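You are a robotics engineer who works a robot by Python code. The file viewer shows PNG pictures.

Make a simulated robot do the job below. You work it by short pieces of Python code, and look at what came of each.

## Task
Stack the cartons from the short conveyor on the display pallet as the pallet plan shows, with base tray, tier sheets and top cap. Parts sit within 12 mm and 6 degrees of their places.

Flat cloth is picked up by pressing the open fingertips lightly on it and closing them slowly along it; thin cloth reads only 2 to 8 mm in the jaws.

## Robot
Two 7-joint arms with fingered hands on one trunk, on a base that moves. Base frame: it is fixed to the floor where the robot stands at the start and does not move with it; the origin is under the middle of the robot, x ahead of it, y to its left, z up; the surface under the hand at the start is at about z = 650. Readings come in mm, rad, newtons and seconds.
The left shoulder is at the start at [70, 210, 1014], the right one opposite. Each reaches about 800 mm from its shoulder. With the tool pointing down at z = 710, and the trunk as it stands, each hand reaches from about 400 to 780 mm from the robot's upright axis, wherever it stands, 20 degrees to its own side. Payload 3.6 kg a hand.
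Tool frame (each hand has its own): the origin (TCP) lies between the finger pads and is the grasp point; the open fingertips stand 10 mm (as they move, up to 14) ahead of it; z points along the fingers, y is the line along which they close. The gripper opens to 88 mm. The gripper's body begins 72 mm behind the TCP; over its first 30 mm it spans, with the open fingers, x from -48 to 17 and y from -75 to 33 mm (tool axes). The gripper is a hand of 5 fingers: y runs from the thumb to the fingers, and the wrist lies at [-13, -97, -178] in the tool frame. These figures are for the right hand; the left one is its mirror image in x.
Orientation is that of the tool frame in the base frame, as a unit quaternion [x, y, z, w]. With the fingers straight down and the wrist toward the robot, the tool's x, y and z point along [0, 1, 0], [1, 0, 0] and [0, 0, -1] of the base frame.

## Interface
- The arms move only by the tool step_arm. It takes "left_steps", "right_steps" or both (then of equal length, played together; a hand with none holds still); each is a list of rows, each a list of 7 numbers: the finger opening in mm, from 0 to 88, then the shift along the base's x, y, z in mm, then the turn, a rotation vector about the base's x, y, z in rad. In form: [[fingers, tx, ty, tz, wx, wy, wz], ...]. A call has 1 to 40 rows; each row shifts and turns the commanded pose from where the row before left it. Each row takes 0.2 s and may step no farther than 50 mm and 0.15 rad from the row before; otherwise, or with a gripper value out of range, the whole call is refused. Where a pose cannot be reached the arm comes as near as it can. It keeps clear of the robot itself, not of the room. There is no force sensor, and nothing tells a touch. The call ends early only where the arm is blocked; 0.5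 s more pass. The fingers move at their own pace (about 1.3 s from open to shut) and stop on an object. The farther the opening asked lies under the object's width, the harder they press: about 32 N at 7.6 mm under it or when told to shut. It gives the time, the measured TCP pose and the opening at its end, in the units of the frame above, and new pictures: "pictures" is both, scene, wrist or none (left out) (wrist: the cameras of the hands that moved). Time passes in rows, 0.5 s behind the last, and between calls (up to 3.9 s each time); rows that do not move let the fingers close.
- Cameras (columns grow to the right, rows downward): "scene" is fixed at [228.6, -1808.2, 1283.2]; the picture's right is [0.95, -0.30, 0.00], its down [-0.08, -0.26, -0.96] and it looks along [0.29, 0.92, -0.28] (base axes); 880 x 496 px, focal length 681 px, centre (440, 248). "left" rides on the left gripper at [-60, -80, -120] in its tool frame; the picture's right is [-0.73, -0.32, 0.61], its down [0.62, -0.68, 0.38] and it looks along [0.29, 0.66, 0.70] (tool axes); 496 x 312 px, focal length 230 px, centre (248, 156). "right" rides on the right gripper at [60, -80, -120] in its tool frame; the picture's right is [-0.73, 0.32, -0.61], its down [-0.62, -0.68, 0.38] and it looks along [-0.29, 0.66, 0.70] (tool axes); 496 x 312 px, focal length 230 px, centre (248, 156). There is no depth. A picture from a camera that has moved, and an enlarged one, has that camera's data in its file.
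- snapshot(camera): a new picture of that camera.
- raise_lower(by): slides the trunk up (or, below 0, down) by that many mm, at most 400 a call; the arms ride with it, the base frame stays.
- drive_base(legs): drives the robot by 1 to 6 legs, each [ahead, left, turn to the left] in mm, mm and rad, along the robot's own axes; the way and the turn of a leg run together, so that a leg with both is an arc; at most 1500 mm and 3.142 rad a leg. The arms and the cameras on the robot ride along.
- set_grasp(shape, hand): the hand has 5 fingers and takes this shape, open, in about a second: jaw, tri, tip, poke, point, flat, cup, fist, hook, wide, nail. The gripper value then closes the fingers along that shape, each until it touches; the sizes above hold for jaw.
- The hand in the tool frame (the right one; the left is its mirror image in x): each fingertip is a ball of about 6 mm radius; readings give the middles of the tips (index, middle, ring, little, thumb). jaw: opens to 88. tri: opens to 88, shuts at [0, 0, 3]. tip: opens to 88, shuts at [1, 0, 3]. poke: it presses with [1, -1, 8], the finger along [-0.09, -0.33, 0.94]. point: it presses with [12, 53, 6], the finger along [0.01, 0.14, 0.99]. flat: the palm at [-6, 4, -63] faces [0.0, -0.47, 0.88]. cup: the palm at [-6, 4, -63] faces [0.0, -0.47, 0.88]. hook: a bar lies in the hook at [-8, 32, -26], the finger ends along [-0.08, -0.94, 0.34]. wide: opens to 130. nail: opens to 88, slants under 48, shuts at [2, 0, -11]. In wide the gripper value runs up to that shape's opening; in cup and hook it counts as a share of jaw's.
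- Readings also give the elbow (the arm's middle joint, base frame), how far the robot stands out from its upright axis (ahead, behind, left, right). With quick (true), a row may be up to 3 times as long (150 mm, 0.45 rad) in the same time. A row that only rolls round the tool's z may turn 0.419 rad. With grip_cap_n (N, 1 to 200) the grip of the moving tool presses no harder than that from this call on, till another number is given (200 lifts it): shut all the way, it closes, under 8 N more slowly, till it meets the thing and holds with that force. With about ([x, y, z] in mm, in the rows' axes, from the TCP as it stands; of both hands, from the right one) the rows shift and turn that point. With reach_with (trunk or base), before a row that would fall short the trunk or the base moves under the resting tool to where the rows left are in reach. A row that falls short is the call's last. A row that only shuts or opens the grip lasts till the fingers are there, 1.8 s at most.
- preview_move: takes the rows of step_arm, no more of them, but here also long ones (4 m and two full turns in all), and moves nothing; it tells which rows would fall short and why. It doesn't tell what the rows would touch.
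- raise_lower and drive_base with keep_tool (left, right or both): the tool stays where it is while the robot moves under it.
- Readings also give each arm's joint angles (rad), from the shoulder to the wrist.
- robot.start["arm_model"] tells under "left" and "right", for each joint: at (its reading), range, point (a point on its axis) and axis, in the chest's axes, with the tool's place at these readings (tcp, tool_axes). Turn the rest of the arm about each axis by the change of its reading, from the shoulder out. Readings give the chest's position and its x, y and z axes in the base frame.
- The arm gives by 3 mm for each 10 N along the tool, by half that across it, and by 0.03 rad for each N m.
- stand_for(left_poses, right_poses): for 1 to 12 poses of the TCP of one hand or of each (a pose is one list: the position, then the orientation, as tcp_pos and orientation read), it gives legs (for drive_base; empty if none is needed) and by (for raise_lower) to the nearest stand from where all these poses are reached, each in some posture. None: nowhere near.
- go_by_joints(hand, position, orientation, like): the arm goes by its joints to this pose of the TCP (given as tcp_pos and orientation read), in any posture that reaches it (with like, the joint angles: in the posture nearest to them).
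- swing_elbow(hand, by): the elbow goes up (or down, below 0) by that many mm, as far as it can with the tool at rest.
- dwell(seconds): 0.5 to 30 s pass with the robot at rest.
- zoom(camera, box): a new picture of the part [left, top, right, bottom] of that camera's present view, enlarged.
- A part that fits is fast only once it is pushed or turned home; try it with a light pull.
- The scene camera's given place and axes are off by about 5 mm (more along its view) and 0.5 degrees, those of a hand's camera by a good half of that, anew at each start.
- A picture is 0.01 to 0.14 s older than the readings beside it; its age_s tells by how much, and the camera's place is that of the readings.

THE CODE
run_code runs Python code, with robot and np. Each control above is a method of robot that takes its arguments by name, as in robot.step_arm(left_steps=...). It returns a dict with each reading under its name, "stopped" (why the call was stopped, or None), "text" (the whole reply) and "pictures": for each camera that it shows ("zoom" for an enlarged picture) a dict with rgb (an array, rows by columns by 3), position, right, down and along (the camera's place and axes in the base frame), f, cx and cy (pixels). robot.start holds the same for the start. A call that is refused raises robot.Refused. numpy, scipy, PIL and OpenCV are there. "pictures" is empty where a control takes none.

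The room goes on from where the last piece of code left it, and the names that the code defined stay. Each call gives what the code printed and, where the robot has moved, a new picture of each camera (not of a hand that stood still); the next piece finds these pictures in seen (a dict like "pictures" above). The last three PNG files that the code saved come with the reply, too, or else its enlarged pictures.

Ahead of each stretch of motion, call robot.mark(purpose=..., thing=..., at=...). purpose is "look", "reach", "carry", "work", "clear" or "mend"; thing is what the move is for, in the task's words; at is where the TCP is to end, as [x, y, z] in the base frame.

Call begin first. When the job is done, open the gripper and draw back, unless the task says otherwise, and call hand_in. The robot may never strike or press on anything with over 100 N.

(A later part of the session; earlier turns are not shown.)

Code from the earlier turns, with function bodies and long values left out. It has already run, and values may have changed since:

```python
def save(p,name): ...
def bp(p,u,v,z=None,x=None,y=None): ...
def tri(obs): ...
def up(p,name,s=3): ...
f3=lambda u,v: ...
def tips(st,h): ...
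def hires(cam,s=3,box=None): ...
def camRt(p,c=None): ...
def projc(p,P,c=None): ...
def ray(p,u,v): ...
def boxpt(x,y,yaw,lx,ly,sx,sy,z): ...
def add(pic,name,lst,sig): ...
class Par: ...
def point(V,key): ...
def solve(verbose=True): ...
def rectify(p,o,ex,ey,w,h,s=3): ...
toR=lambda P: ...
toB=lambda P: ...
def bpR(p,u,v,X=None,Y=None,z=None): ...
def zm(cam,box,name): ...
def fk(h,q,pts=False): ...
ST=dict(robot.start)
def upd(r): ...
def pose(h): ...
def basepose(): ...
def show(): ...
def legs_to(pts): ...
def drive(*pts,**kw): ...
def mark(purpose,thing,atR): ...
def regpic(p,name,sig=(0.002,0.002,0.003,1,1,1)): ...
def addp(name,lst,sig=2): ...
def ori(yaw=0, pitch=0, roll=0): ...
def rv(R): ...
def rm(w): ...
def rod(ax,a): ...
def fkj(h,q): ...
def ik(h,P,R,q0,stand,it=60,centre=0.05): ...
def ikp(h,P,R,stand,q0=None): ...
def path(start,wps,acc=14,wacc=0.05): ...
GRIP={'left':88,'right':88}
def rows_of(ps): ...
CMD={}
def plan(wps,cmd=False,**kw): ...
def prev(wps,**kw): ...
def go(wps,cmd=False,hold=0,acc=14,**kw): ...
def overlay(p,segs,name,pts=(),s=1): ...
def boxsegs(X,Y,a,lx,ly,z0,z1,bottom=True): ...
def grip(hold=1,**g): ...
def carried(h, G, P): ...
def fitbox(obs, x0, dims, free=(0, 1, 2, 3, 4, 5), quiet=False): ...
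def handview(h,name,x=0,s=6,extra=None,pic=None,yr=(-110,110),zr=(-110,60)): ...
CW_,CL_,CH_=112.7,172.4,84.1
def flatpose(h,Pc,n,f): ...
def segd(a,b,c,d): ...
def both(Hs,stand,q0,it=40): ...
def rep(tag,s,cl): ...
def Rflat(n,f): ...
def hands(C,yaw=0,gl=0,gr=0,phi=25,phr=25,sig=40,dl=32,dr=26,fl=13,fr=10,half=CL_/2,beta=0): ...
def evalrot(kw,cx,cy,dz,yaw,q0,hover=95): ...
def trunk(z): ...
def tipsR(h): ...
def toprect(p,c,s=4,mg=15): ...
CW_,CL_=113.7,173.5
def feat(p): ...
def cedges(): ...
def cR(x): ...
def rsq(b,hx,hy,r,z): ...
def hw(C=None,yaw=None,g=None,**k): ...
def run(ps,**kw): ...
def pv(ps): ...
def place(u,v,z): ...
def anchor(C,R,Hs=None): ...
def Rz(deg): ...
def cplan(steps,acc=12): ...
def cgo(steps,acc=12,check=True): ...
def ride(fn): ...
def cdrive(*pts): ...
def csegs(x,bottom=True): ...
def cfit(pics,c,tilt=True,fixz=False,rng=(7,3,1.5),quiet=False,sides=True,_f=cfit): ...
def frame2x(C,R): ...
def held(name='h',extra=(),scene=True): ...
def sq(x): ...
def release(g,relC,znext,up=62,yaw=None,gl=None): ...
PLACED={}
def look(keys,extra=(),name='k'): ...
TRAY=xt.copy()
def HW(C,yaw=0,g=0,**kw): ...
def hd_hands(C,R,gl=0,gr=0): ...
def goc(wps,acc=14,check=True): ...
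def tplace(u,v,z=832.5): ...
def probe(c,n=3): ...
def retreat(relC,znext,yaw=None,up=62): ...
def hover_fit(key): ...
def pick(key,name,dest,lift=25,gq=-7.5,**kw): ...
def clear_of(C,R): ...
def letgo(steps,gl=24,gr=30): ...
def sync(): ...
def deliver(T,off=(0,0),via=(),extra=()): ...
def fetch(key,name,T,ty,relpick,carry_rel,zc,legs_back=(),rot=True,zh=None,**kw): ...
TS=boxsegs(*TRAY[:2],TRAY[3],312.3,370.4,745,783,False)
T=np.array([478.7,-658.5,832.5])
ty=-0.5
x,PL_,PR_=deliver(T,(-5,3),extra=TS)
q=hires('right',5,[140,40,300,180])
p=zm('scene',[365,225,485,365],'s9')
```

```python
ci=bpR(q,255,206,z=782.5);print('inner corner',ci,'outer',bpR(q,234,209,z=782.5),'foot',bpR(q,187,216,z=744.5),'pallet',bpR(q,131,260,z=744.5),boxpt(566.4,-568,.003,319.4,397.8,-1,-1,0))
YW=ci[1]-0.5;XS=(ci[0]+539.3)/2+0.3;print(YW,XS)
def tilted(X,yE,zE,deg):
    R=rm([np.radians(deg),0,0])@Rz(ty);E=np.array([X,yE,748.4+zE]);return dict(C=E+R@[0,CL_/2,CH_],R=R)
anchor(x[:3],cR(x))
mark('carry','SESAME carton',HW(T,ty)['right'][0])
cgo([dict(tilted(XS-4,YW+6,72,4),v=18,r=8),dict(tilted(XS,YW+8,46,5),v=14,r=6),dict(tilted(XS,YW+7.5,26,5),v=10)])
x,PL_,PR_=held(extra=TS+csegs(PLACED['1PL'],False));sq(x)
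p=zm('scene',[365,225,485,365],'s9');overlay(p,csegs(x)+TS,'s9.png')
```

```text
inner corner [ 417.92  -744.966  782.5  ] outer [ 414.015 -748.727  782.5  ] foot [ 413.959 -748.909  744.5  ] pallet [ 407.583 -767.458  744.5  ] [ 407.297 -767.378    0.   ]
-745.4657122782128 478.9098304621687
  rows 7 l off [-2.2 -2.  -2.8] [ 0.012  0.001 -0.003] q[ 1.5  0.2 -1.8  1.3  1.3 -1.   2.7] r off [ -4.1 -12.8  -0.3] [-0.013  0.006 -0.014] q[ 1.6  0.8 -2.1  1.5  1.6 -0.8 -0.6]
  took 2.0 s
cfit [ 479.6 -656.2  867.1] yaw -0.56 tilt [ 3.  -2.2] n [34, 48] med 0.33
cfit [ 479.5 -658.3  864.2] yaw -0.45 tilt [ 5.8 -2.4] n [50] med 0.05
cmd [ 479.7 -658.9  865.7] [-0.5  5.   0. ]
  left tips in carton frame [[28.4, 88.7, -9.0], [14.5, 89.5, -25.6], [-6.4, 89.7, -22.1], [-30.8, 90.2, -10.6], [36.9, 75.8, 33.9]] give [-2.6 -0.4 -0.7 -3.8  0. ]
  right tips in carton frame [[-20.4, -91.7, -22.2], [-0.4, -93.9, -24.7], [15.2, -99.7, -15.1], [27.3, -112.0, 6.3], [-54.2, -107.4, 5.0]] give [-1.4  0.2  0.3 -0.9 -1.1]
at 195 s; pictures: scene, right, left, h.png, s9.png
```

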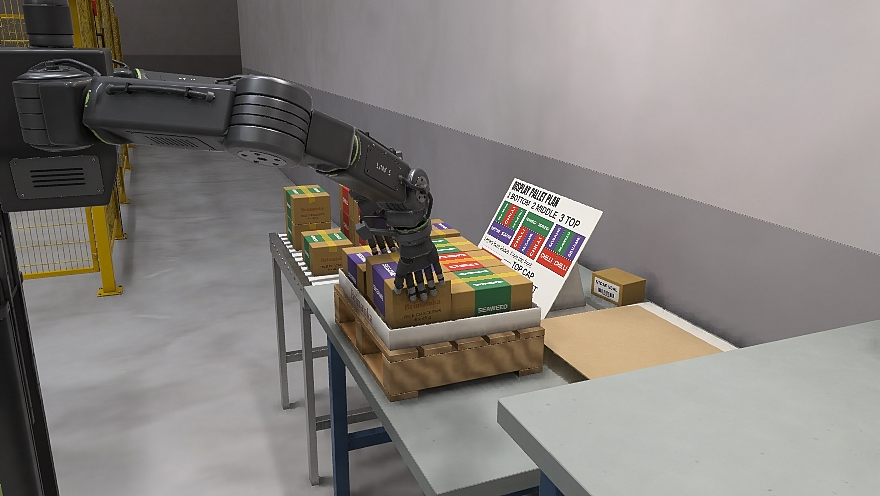

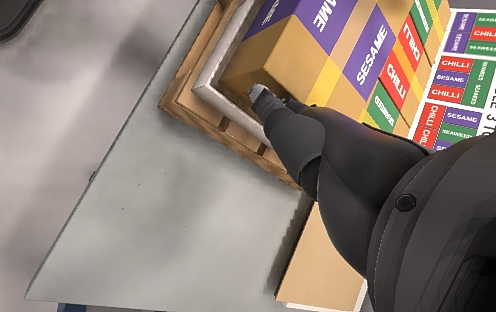

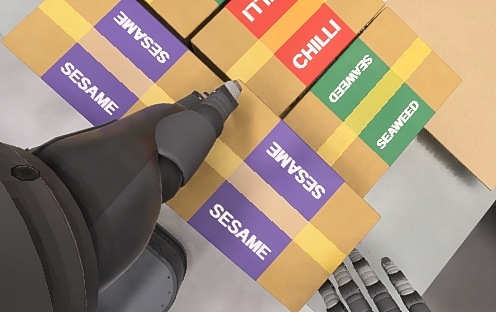

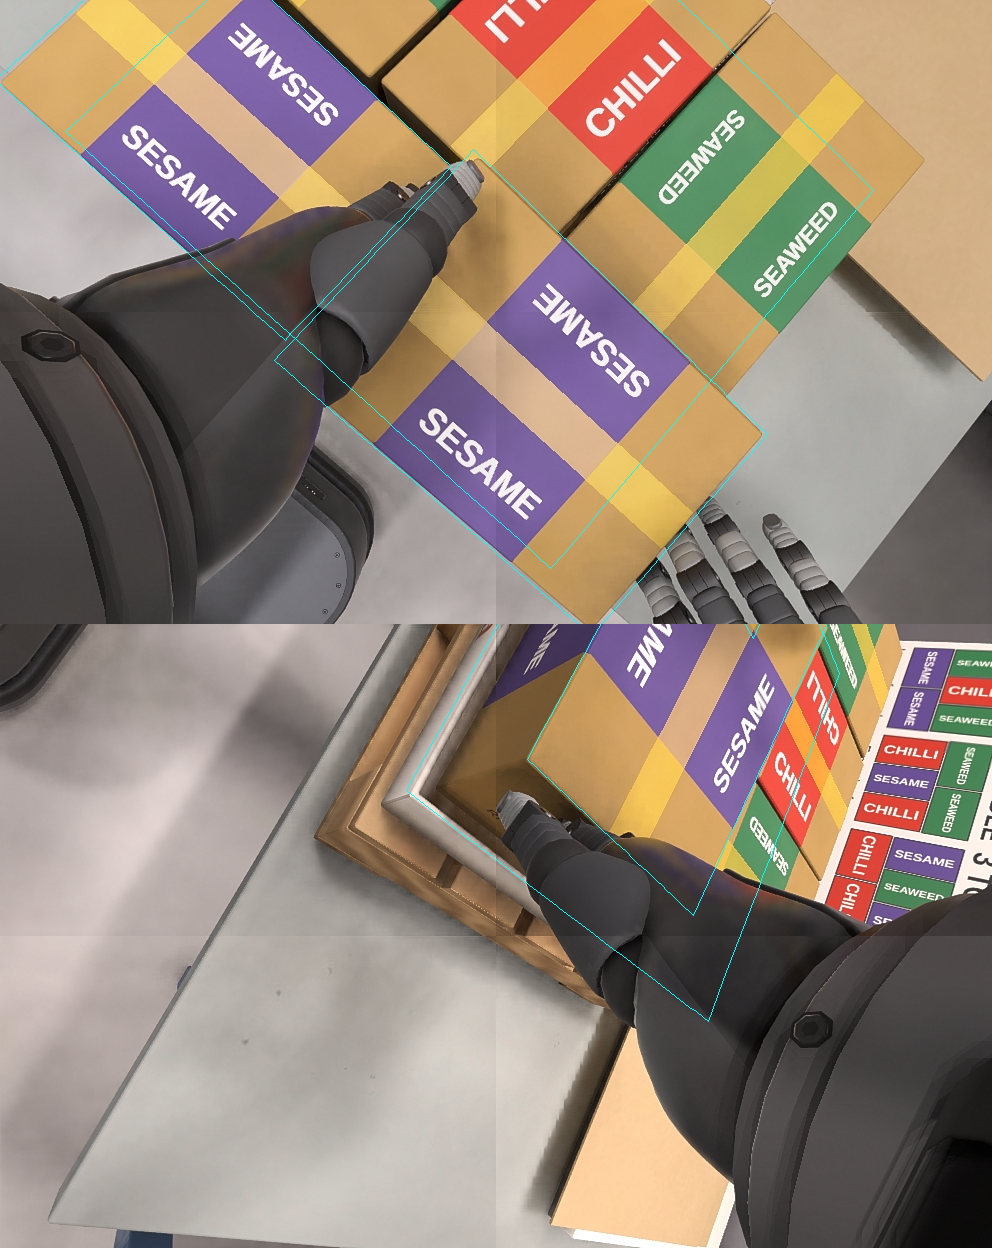

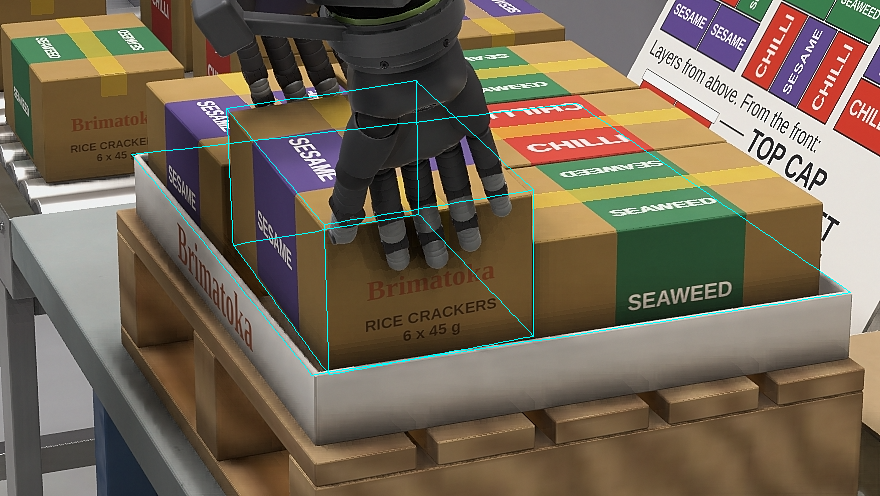

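```python
x[1]-=0.7;x[4]+=0.01
anchor(x[:3],cR(x))
cgo([dict(tilted(XS-0.7,YW+3.5,17,4.5),v=7,r=4),dict(tilted(XS-0.7,YW+3,1,4.5),v=7,r=3),dict(tilted(XS-0.7,YW+1,-0.5,0),v=7)])
x,PL_,PR_=held(extra=TS+csegs(PLACED['1PL'],False));sq(x);print('tips Y',tipsR('left')[:,1].round(1),tipsR('left')[:,2].round(1))
cfit([PL_],PLACED['1PL'],tilt=False,fixz=True,rng=(5,2))
p=zm('scene',[365,225,485,365],'s9');overlay(p,csegs(x)+TS,'s9.png')
```

```text
rows 9 l off [-2.6 -2.8 -1.8] [ 0.025 -0.007  0.004] q[ 1.4  0.2 -1.8  1.2  1.3 -0.9  2.6] r off [ -3.6 -12.9   0.5] [-0.002 -0.003 -0.015] q[ 1.6  0.7 -2.1  1.4  1.5 -0.8 -0.6]
  took 2.5 s
cfit [ 479.4 -658.   833.6] yaw -0.56 tilt [-0.6  0. ] n [50, 51] med 0.37
cfit [ 479.2 -659.7  831.8] yaw -0.51 tilt [ 1.9 -0.2] n [50] med 0.04
cmd [ 479.  -657.7  832. ] [-0.5  0.   0. ]
  left tips in carton frame [[27.2, 89.8, -8.7], [13.5, 90.8, -25.4], [-7.6, 89.9, -22.0], [-31.8, 89.0, -10.7], [35.5, 76.4, 34.1]] give [-2.6 -0.4  0.1 -2.   0. ]
  right tips in carton frame [[-20.6, -92.3, -23.8], [1.9, -92.0, -27.2], [15.5, -98.7, -15.8], [27.4, -111.2, 5.5], [-54.0, -106.6, 3.6]] give [ 0.5  0.4  0.3 -0.9 -1.1]
tips Y [-568.6 -567.7 -568.2 -568.8 -581.6] [823.9 807.2 810.6 822.  866.9]
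cfit [ 479.3 -471.1  832.9] yaw -0.28 tilt [-0. -0.] n [37] med 0.14
at 198 s; pictures: scene, right, left, h.png, s9.png
```

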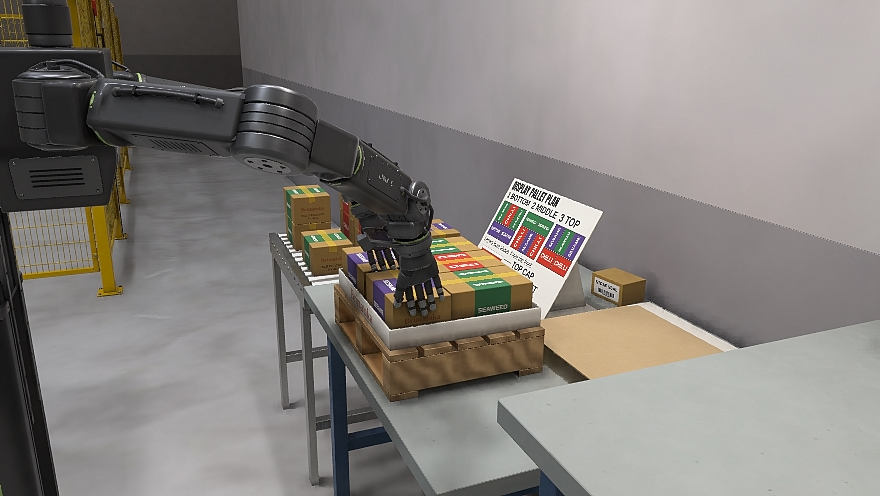

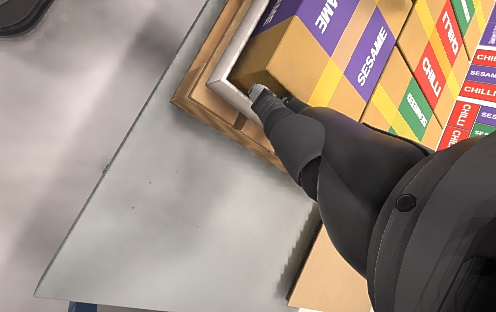

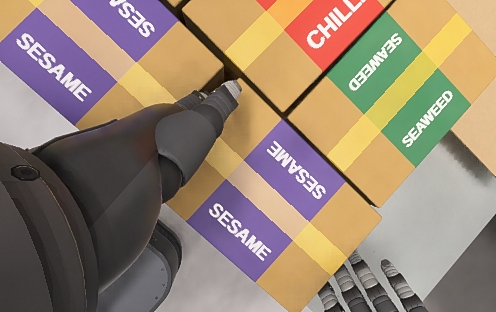

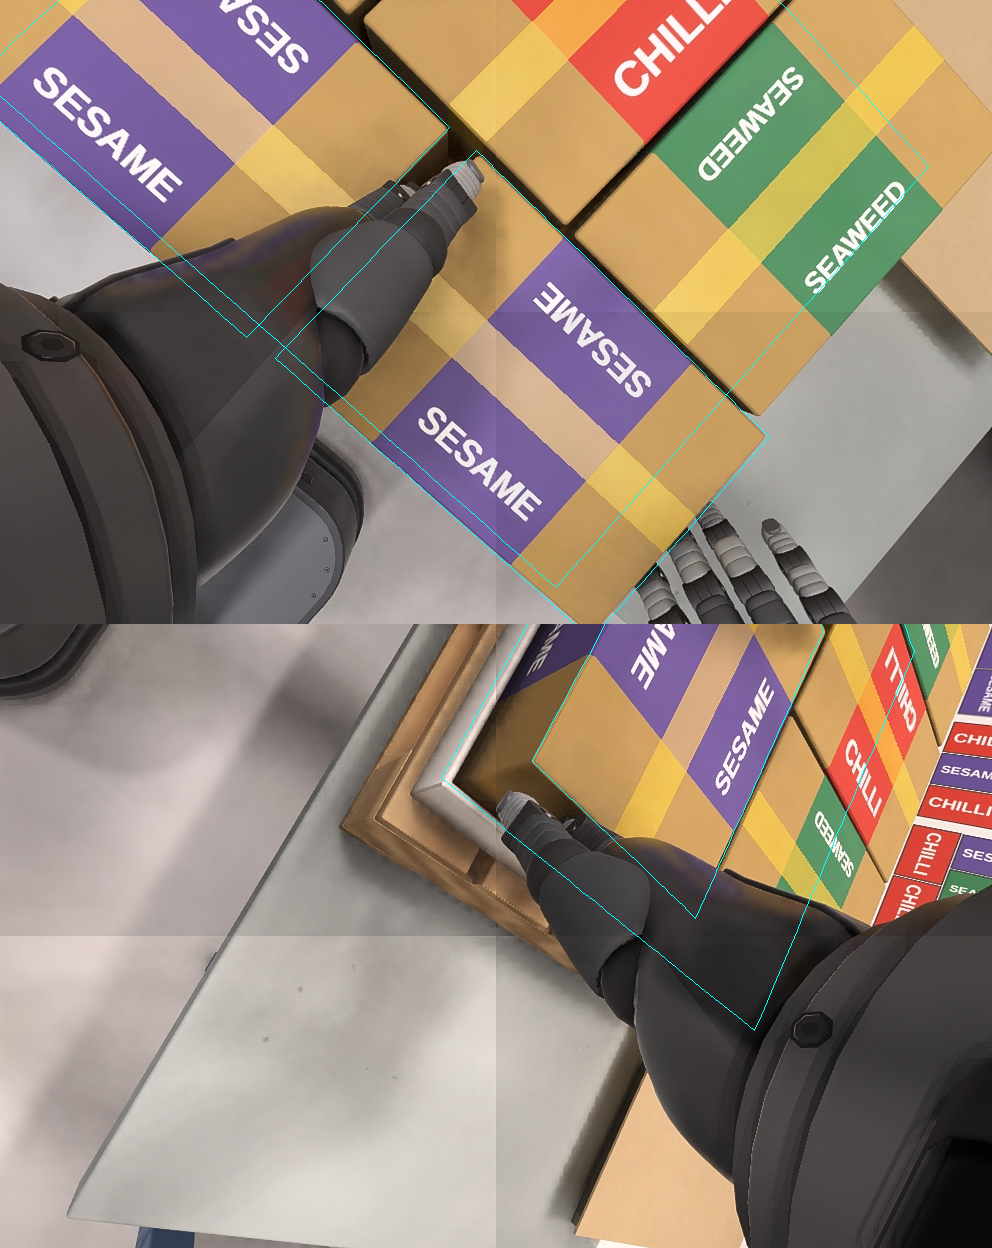

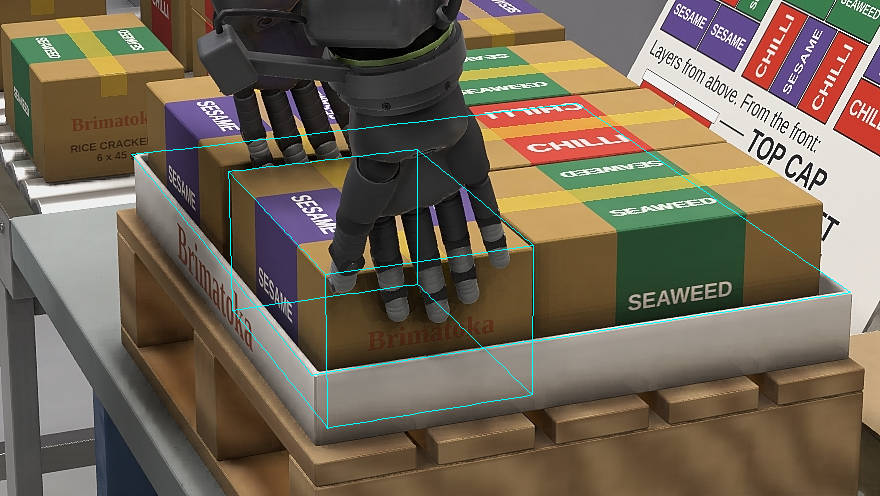

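```python
mark('clear','SESAME carton',HW(T+[0,0,60],ty)['right'][0])
ps,cur=cplan([dict(gl=7,gr=10,v=2,r=0)])
ps+=[ps[-1]]*4
run(ps);anchor(cur['C'],cur['R'],ps[-1])
x=probe(x,1)
cgo([dict(gl=1,gr=20,v=7)])
x=probe(x,1);print(tipsR('left')[:,1].round(1))
```

```text
rows 11 l off [-2.6 -4.8 -0.8] [ 0.01   0.001 -0.004] q[ 1.4  0.2 -1.8  1.2  1.3 -0.9  2.6] r off [ -5.1 -10.   -1.6] [-0.006  0.002 -0.006] q[ 1.6  0.7 -2.1  1.4  1.5 -0.8 -0.7]
t 200.4 carton [ 478.2 -658.6  834.5] [-1.7  3.8 -0.2] | l off [-2.6 -4.8 -0.8] give [3.3 1.5 1.3 0.5] op 80.6 | r off [ -5.1 -10.   -1.6] give [ 0.7 -4.9  0.3 -0.9] op 80.6
  rows 4 l off [-3.1 -5.6 -0.9] [ 0.005  0.    -0.003] q[ 1.4  0.2 -1.8  1.2  1.3 -0.9  2.6] r off [-3.3 -6.4  1.9] [-0.    -0.    -0.005] q[ 1.5  0.8 -2.   1.4  1.6 -0.8 -0.7]
  took 2.4 s
t 202.8 carton [ 477.1 -659.9  834.2] [-1.   3.1 -0.1] | l off [-3.1 -5.6 -0.9] give [2.9 1.5 0.  0.5] op 0.1 | r off [-3.3 -6.4  1.9] give [ 0.7 -0.8  0.3 -0.9] op 80.6
[-569.7 -565.8 -563.8 -566.9 -576.6]
at 203 s; pictures: scene, right, left
```

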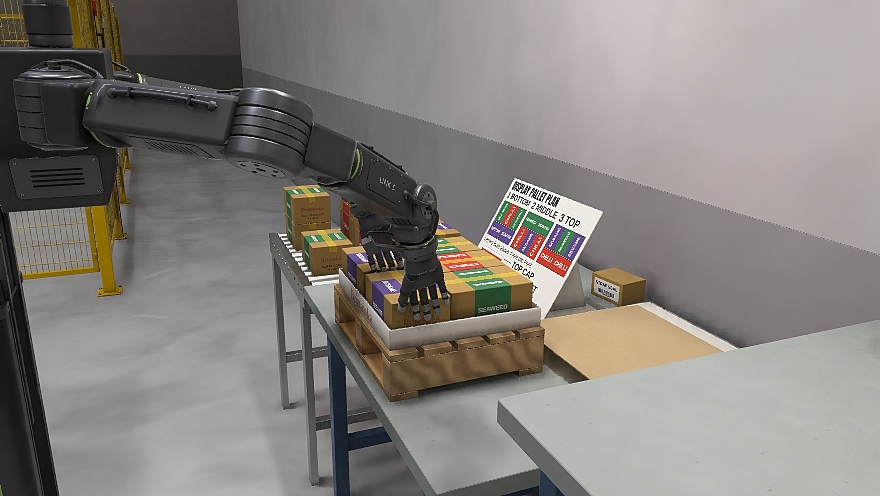

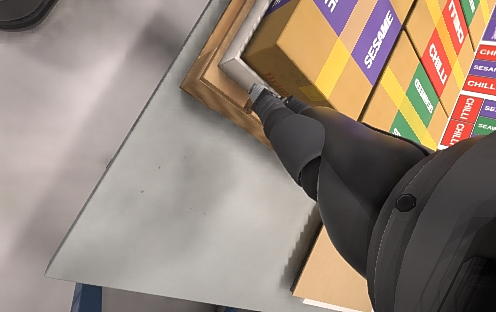

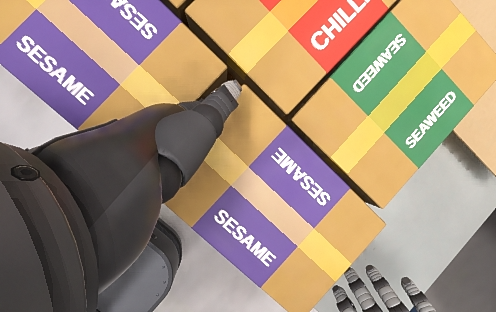

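```python
sync()
cL=PLACED['1PL'].copy();kw=dict(phi=25,dl=27,fl=15,beta=-6)
PL0,RL0=CMD['left'];PR0,RR0=CMD['right']
Lp=lambda dz,g:HW(cL[:3]+[0,0,dz],-0.4,g,**kw)['left']
mark('work','SESAME carton',Lp(0,-8)[0])
goc([dict(left=(PL0+[0,0,24],RL0,0),right=(PR0+[0,-3,24],RR0,0),v=10,r=8),
     dict(left=(PL0+[0,0,48],RL0,0),right=(PR0+[0,-5,60],RR0,0),v=25,r=12),
     dict(left=Lp(48,14),right=(PR0+[30,-20,130],RR0,0),v=40,r=14),dict(left=Lp(0,8),v=22,r=6),dict(left=Lp(0,-8.5),v=4)])
for k in('1PL',): p=hires('left',2);PLACED[k]=cfit([p],PLACED[k]+[0,-8,0,0],tilt=False,fixz=True)[:4]
PLACED['1PR']=cfit([p],[478.5,-659,833,-0.01],tilt=False,fixz=True)[:4]
overlay(p,csegs(PLACED['1PL'],False)+csegs(PLACED['1PR'],False)+TS,'a.png')
```

```text
rows 17 l off [-0.5  2.  -0.3] [ 0.002 -0.001 -0.002] q[ 1.4  0.7 -1.8  1.5  1.3 -0.7  2.3] r off [-0.1 -0.3 -0.5] [0. 0. 0.] q[ 1.8  0.8 -2.   1.3  1.7 -1.1 -0.9]
  took 4.8 s
cfit [ 479.2 -479.3  832.9] yaw -0.89 tilt [ 0. -0.] n [50] med 0.54
cfit [ 476.9 -662.   833. ] yaw -0.87 tilt [ 0. -0.] n [20] med 0.12
at 208 s; pictures: scene, right, left, a.png
```

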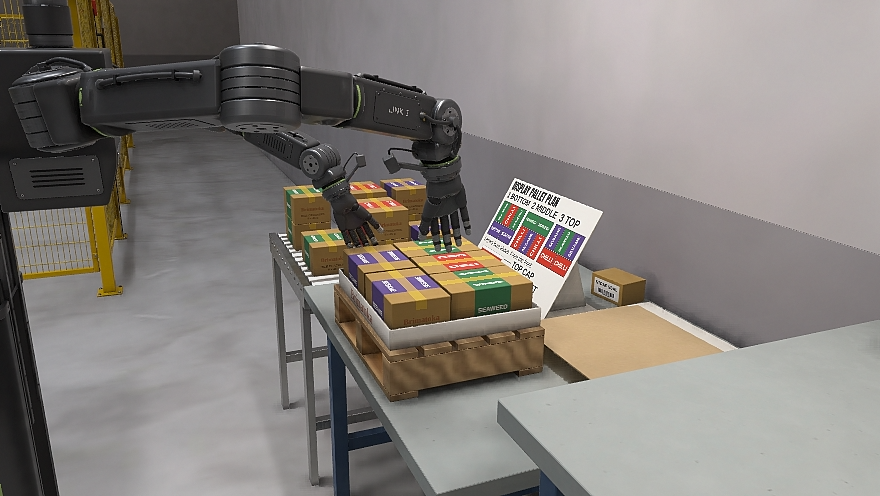

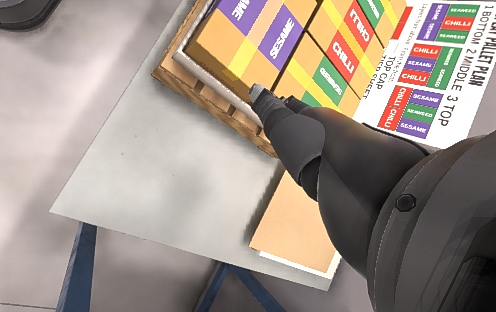

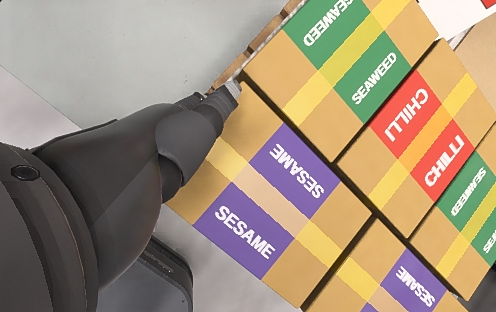

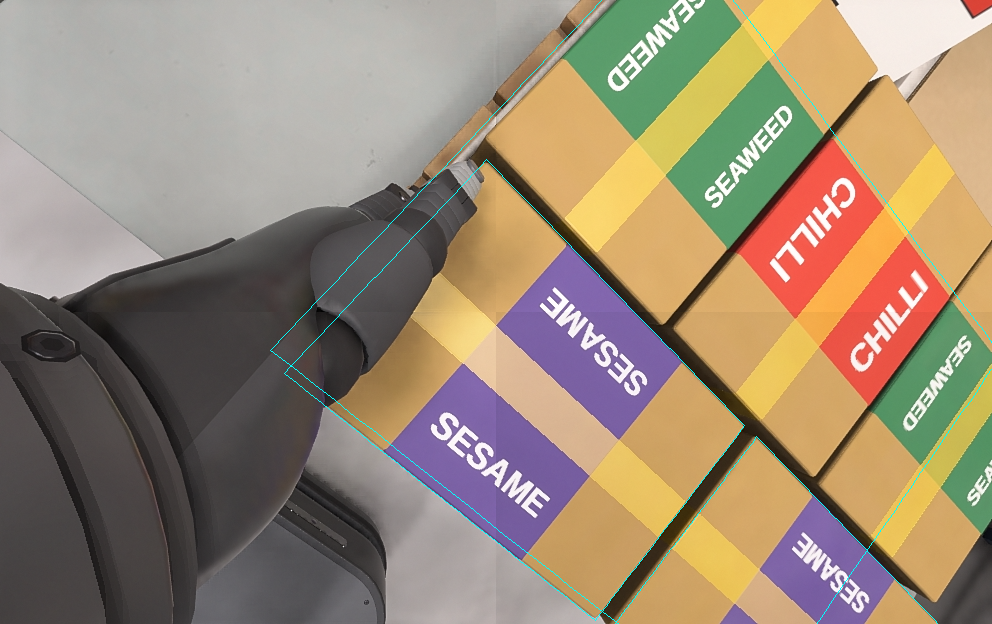

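```python
b,a=basepose()
mark('clear','SESAME carton',HW(np.r_[b+[560,200],965],0,0)['left'][0])
goL=lambda wps,acc=14:run(path({'left':(*CMD['left'],0)},wps,acc=acc))
goL([dict(left=Lp(0,8),v=8,r=5),dict(left=Lp(60,10),v=35,r=20),dict(left=HW(np.r_[b+[560,200],965],0,0)['left'])])
PL_,PR_,PS_=look(['1GL','1R','1GR','1PL','1PR'],TS)
def palmup(yaw=0,pitch=0):  # fingers forward, thumb on top; pitch up +
    return Rz(yaw)@rm([0,-np.radians(pitch),0])@np.array([[0,-1,0],[0,0,-1],[1,0,0.]]).T
mark('reach','tier sheet',[759,-832,696])
upd(robot.set_grasp(shape='jaw',hand='right'));GRIP['right']=88
cdrive((150,-640,0))
W=[dict(right=([640,-860,800],palmup(12,-25),30),r=60),dict(right=([700,-845,705],palmup(12,-8),24))]
ps=plan(W);print(len(ps),pv(ps))
print(pv(plan(W+[dict(right=([759,-832,696],palmup(12,-8),24)),dict(right=([759,-832,880],palmup(12,10),24))])))
```

```text
rows 9 l off [-1.3  1.8  0.7] [-0.005 -0.002 -0.002] q[ 1.6  1.2 -1.7  1.9  1.4 -0.9  2.2]
1GL cfit [ 628.4 -446.   833.8] yaw -91.40 tilt [-0. -0.] n [64, 20, 49] med 0.52
    u,v [ 62.5 121.7]
1R cfit [ 628.3 -564.1  833.9] yaw -91.38 tilt [0. 0.] n [63, 66, 62] med 0.38
    u,v [62.   3.6]
1GR cfit [ 626.1 -681.   833.9] yaw -90.49 tilt [-0.  0.] n [62, 43, 73] med 0.68
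    u,v [  59.4 -113.3]
1PL cfit [ 478.7 -479.7  832.9] yaw -0.90 tilt [ 0. -0.] n [50, 71] med 0.81
    u,v [-87.3  88.5]
1PR cfit [ 476.3 -661.2  833.9] yaw -0.87 tilt [0. 0.] n [44, 39, 69] med 0.62
    u,v [-90.3 -93. ]
  base [ 149.1 -639.5] 0.0 None took 2.1 s
21 True
True
at 213 s; pictures: scene, right, left, ks.png, k.png
```

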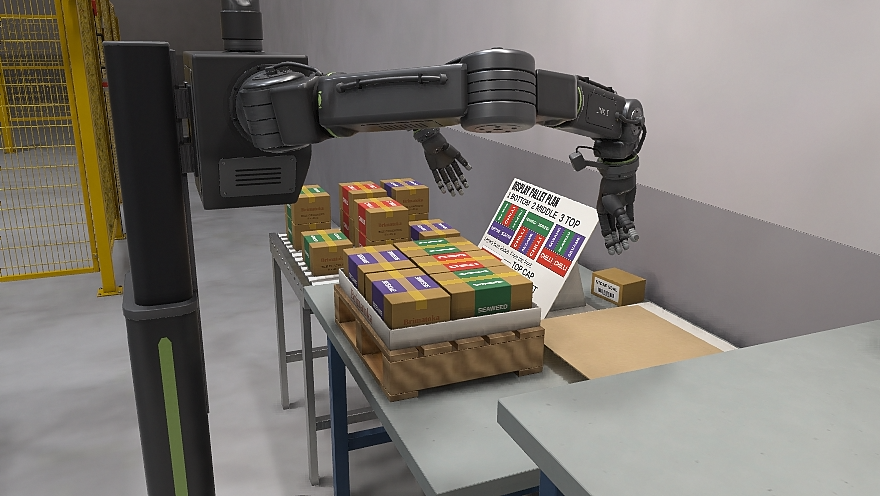

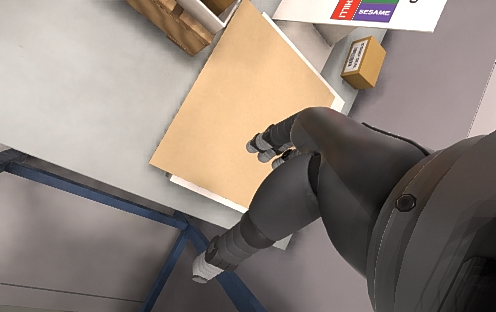

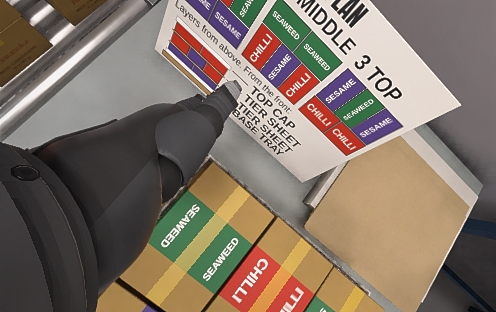

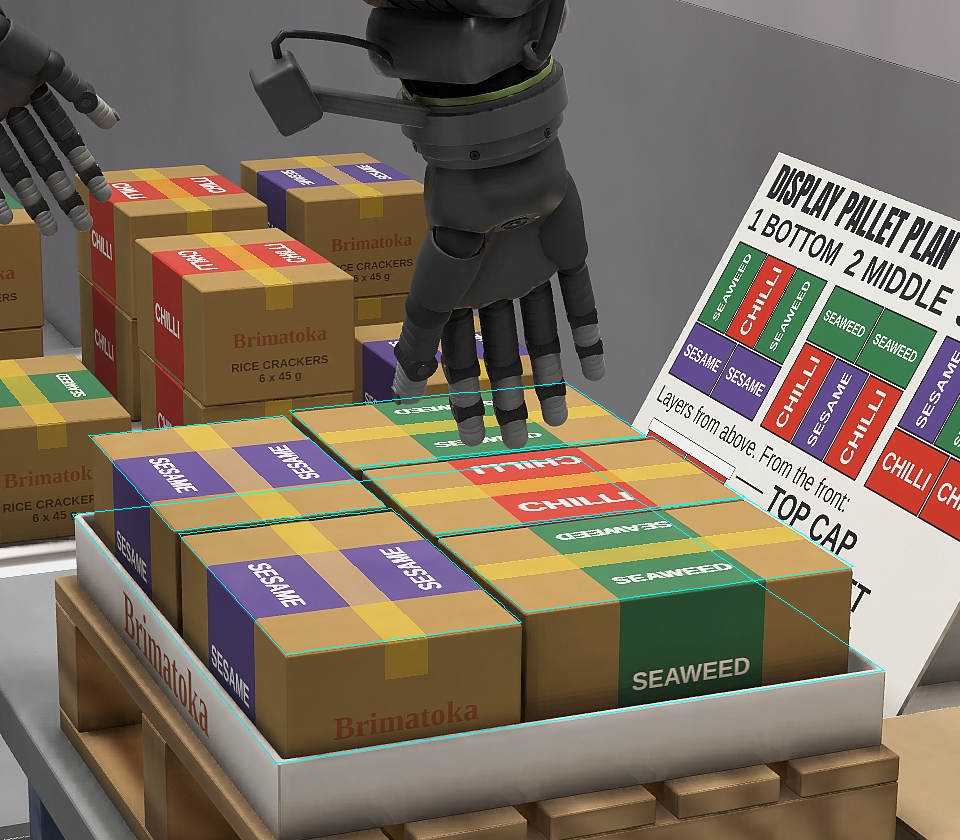

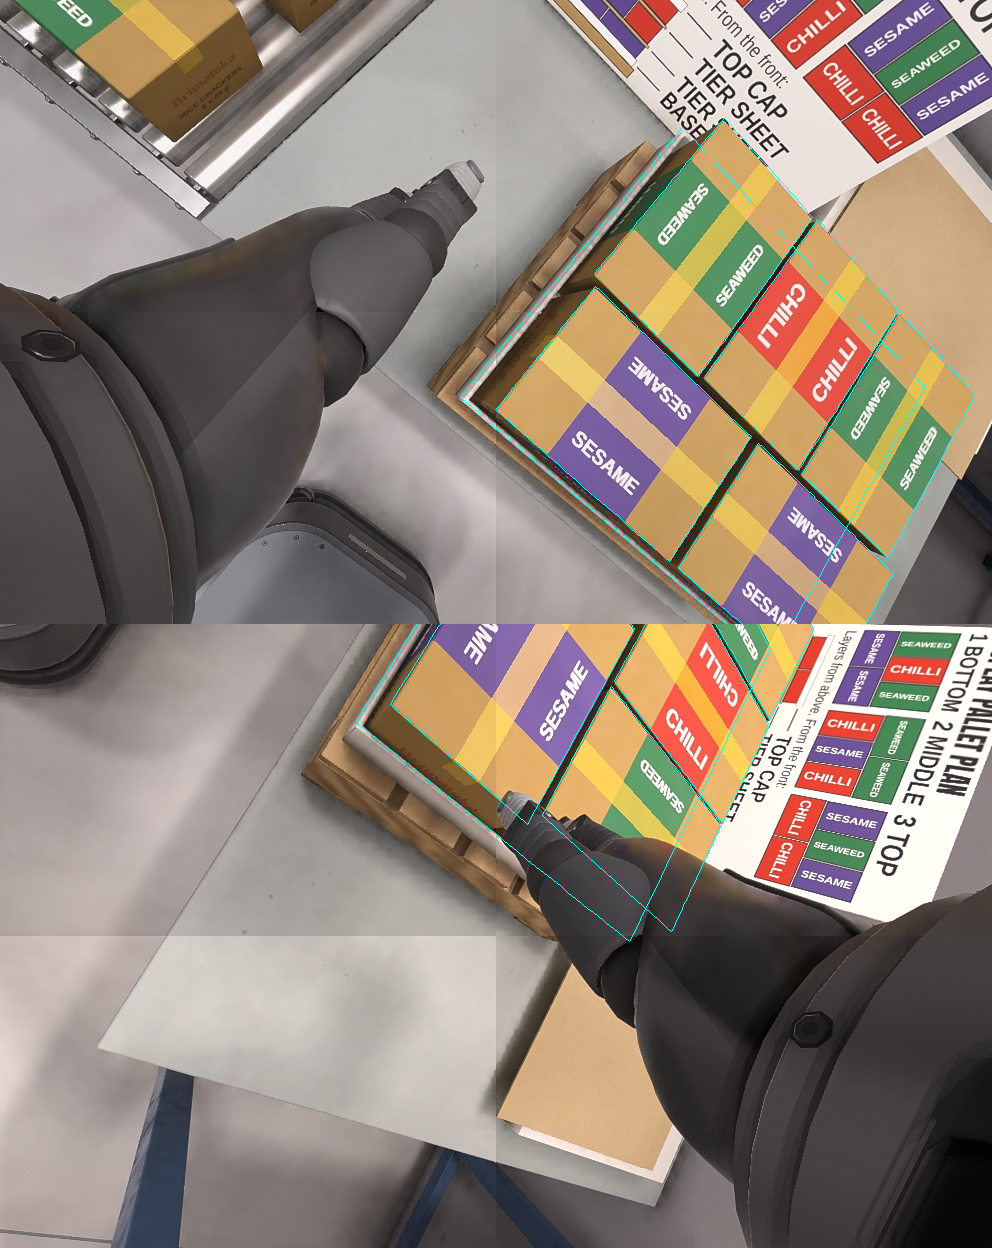

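```python
HR8=hires('right',3,[120,0,380,270])
overlay(HR8,boxsegs(745.3+144.5,-800,-0.002,289,347,694.5,697.6,False)+boxsegs(950.3,-801.2,-0.002,313,371,651,691,False),'r8.png')
mark('reach','tier sheet',[759,-832,696])
go(W);show();print(ST['right_fingertips'])
HR9=hires('right',3)
overlay(HR9,boxsegs(745.3+144.5,-800,-0.002,289,347,694.5,697.6,False)+boxsegs(950.3,-801.2,-0.002,313,371,651,691),'r9.png')
```

```text
right rows 20 at [ 698.3 -843.8  707.3] off [-1.7  1.2  2.3] [0.001 0.002 0.003] open 23.4
t 217.6 base [ 149.1 -639.5] 0.0 chest z 1186.9 stopped None
  left [ 702.9 -416.7  986.1] y [ 0.447  0.588 -0.675] z [ 0.23  -0.804 -0.548] open 0.1 elb [ 367. -159. 1188.] q [ 1.6   1.16 -1.75  1.89  1.42 -0.87  2.18]
  right [ 698.3 -843.8  707.3] y [-0.138 -0.029 -0.99 ] z [ 0.968  0.209 -0.141] open 23.4 elb [  422. -1033.  1039.] q [ 0.98  0.72 -1.97  1.5  -0.18 -0.62 -1.29]
[[5.2, 18.5, 3.3], [-8.9, 17.6, 3.4], [-22.9, 17.5, 0.5], [-36.1, 20.1, -10.3], [0.0, -18.3, 3.0]]
at 218 s; pictures: scene, right, r8.png, r9.png
```

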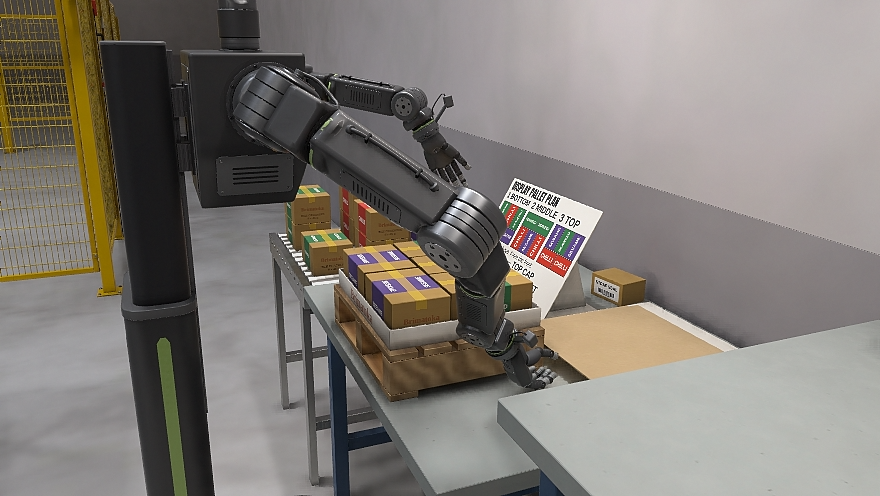

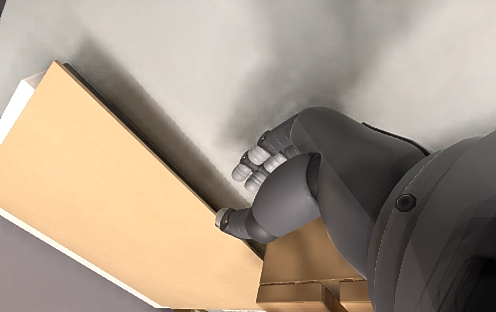

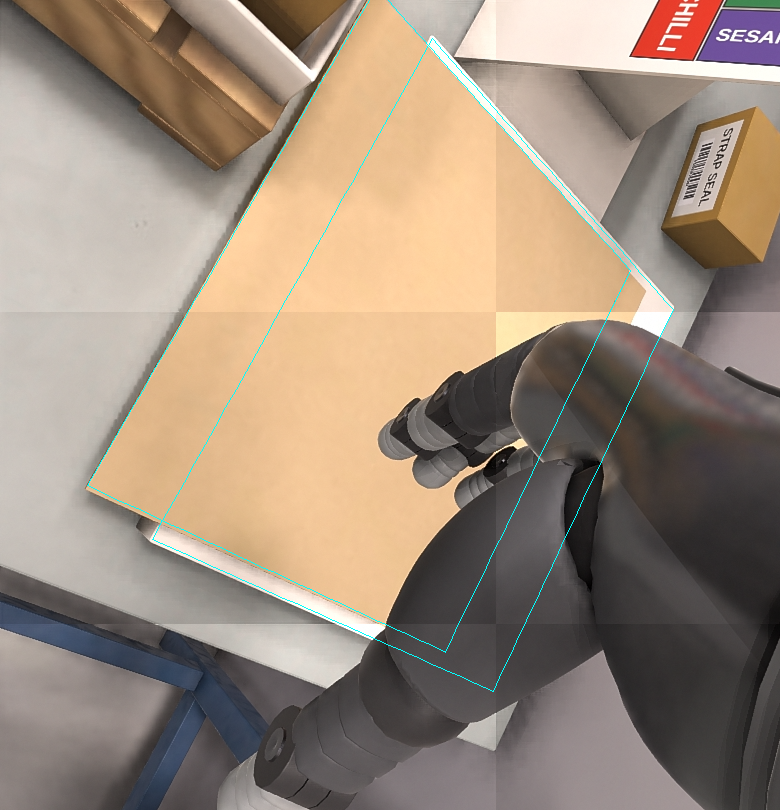

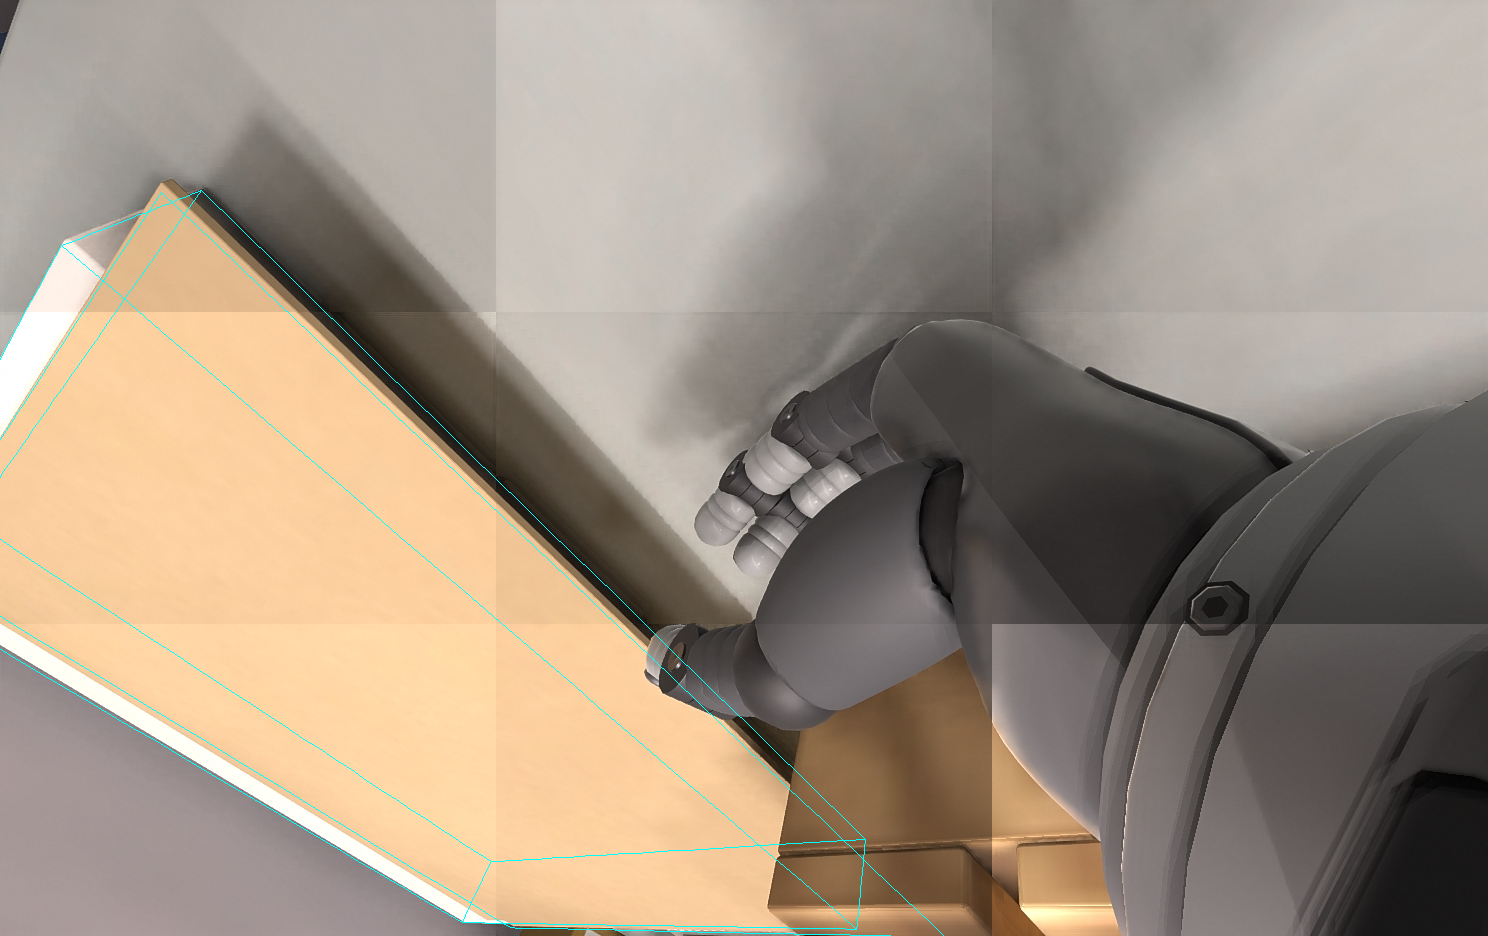

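```python
handview('right','hv.png',x=-3,s=5,yr=(-70,70),zr=(-110,30))
print(bpR(HR9,162,183,z=697.6),bpR(HR9,171,179,X=bpR(HR9,162,183,z=697.6)[0]),bpR(HR8,85,488,z=697.6),bpR(HR8,645,291,z=694.5))
```

```text
[ 742.679 -973.965  697.6  ] [ 742.679 -974.084  695.385] [ 744.088 -974.82   697.6  ] [1062.244 -627.467  694.5  ]
at 218 s; pictures: hv.png
```

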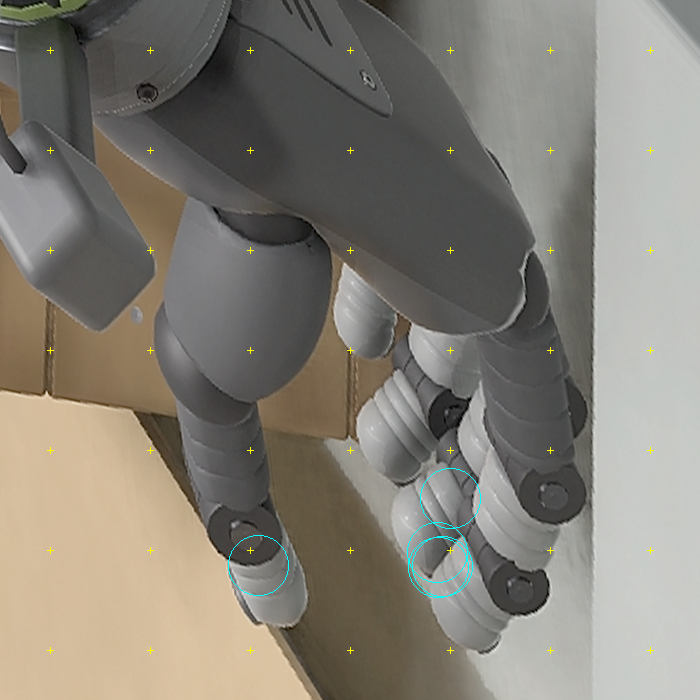

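```python
GS=np.array([757.5,-832,696.5])
go([dict(right=([728,-838,697],palmup(12,-8),22),v=22,r=12),dict(right=(GS,palmup(12,-8),20),v=12)])
grip(right=0,grip_cap_n=200)
GSH=pose('right')
mark('carry','tier sheet',[410,-599,836])
go([dict(right=(GS+[0,0,15],palmup(12,-2),0),v=8,r=8),dict(right=(GS+[0,0,55],palmup(12,6),0),v=14)],cmd=True)
print(ST['right_fingertips'])
HS10=hires('scene',4,[480,250,780,420]);save(HS10,'s10.png')
HR10=hires('right',2);HL10=hires('left',3,[250,40,496,312]);save(HR10,'r10.png');save(HL10,'l10.png')
```

```text
right rows 5 at [ 758.6 -830.9  695.1] off [ 1.1  1.1 -1.4] [ 0.003  0.001 -0.006] open 19.8
  right open 0.0 [[5.3, 3.4, 4.3], [-7.9, 4.6, 3.0], [-24.4, 3.9, 0.1], [-35.7, 2.3, -9.8], [0.1, -5.5, 2.7]] [ 758.7 -830.9  695.2]
  right rows 9 at [ 758.7 -832.2  750.7] off [ 1.2 -0.2 -0.8] [ 0.004 -0.     0.005] open 0.0
[[5.3, 5.3, 4.7], [-10.8, 2.5, 1.8], [-22.4, 0.9, -1.5], [-35.8, -0.1, -11.2], [1.0, -4.9, 1.6]]
at 223 s; pictures: scene, right, s10.png, r10.png, l10.png
```

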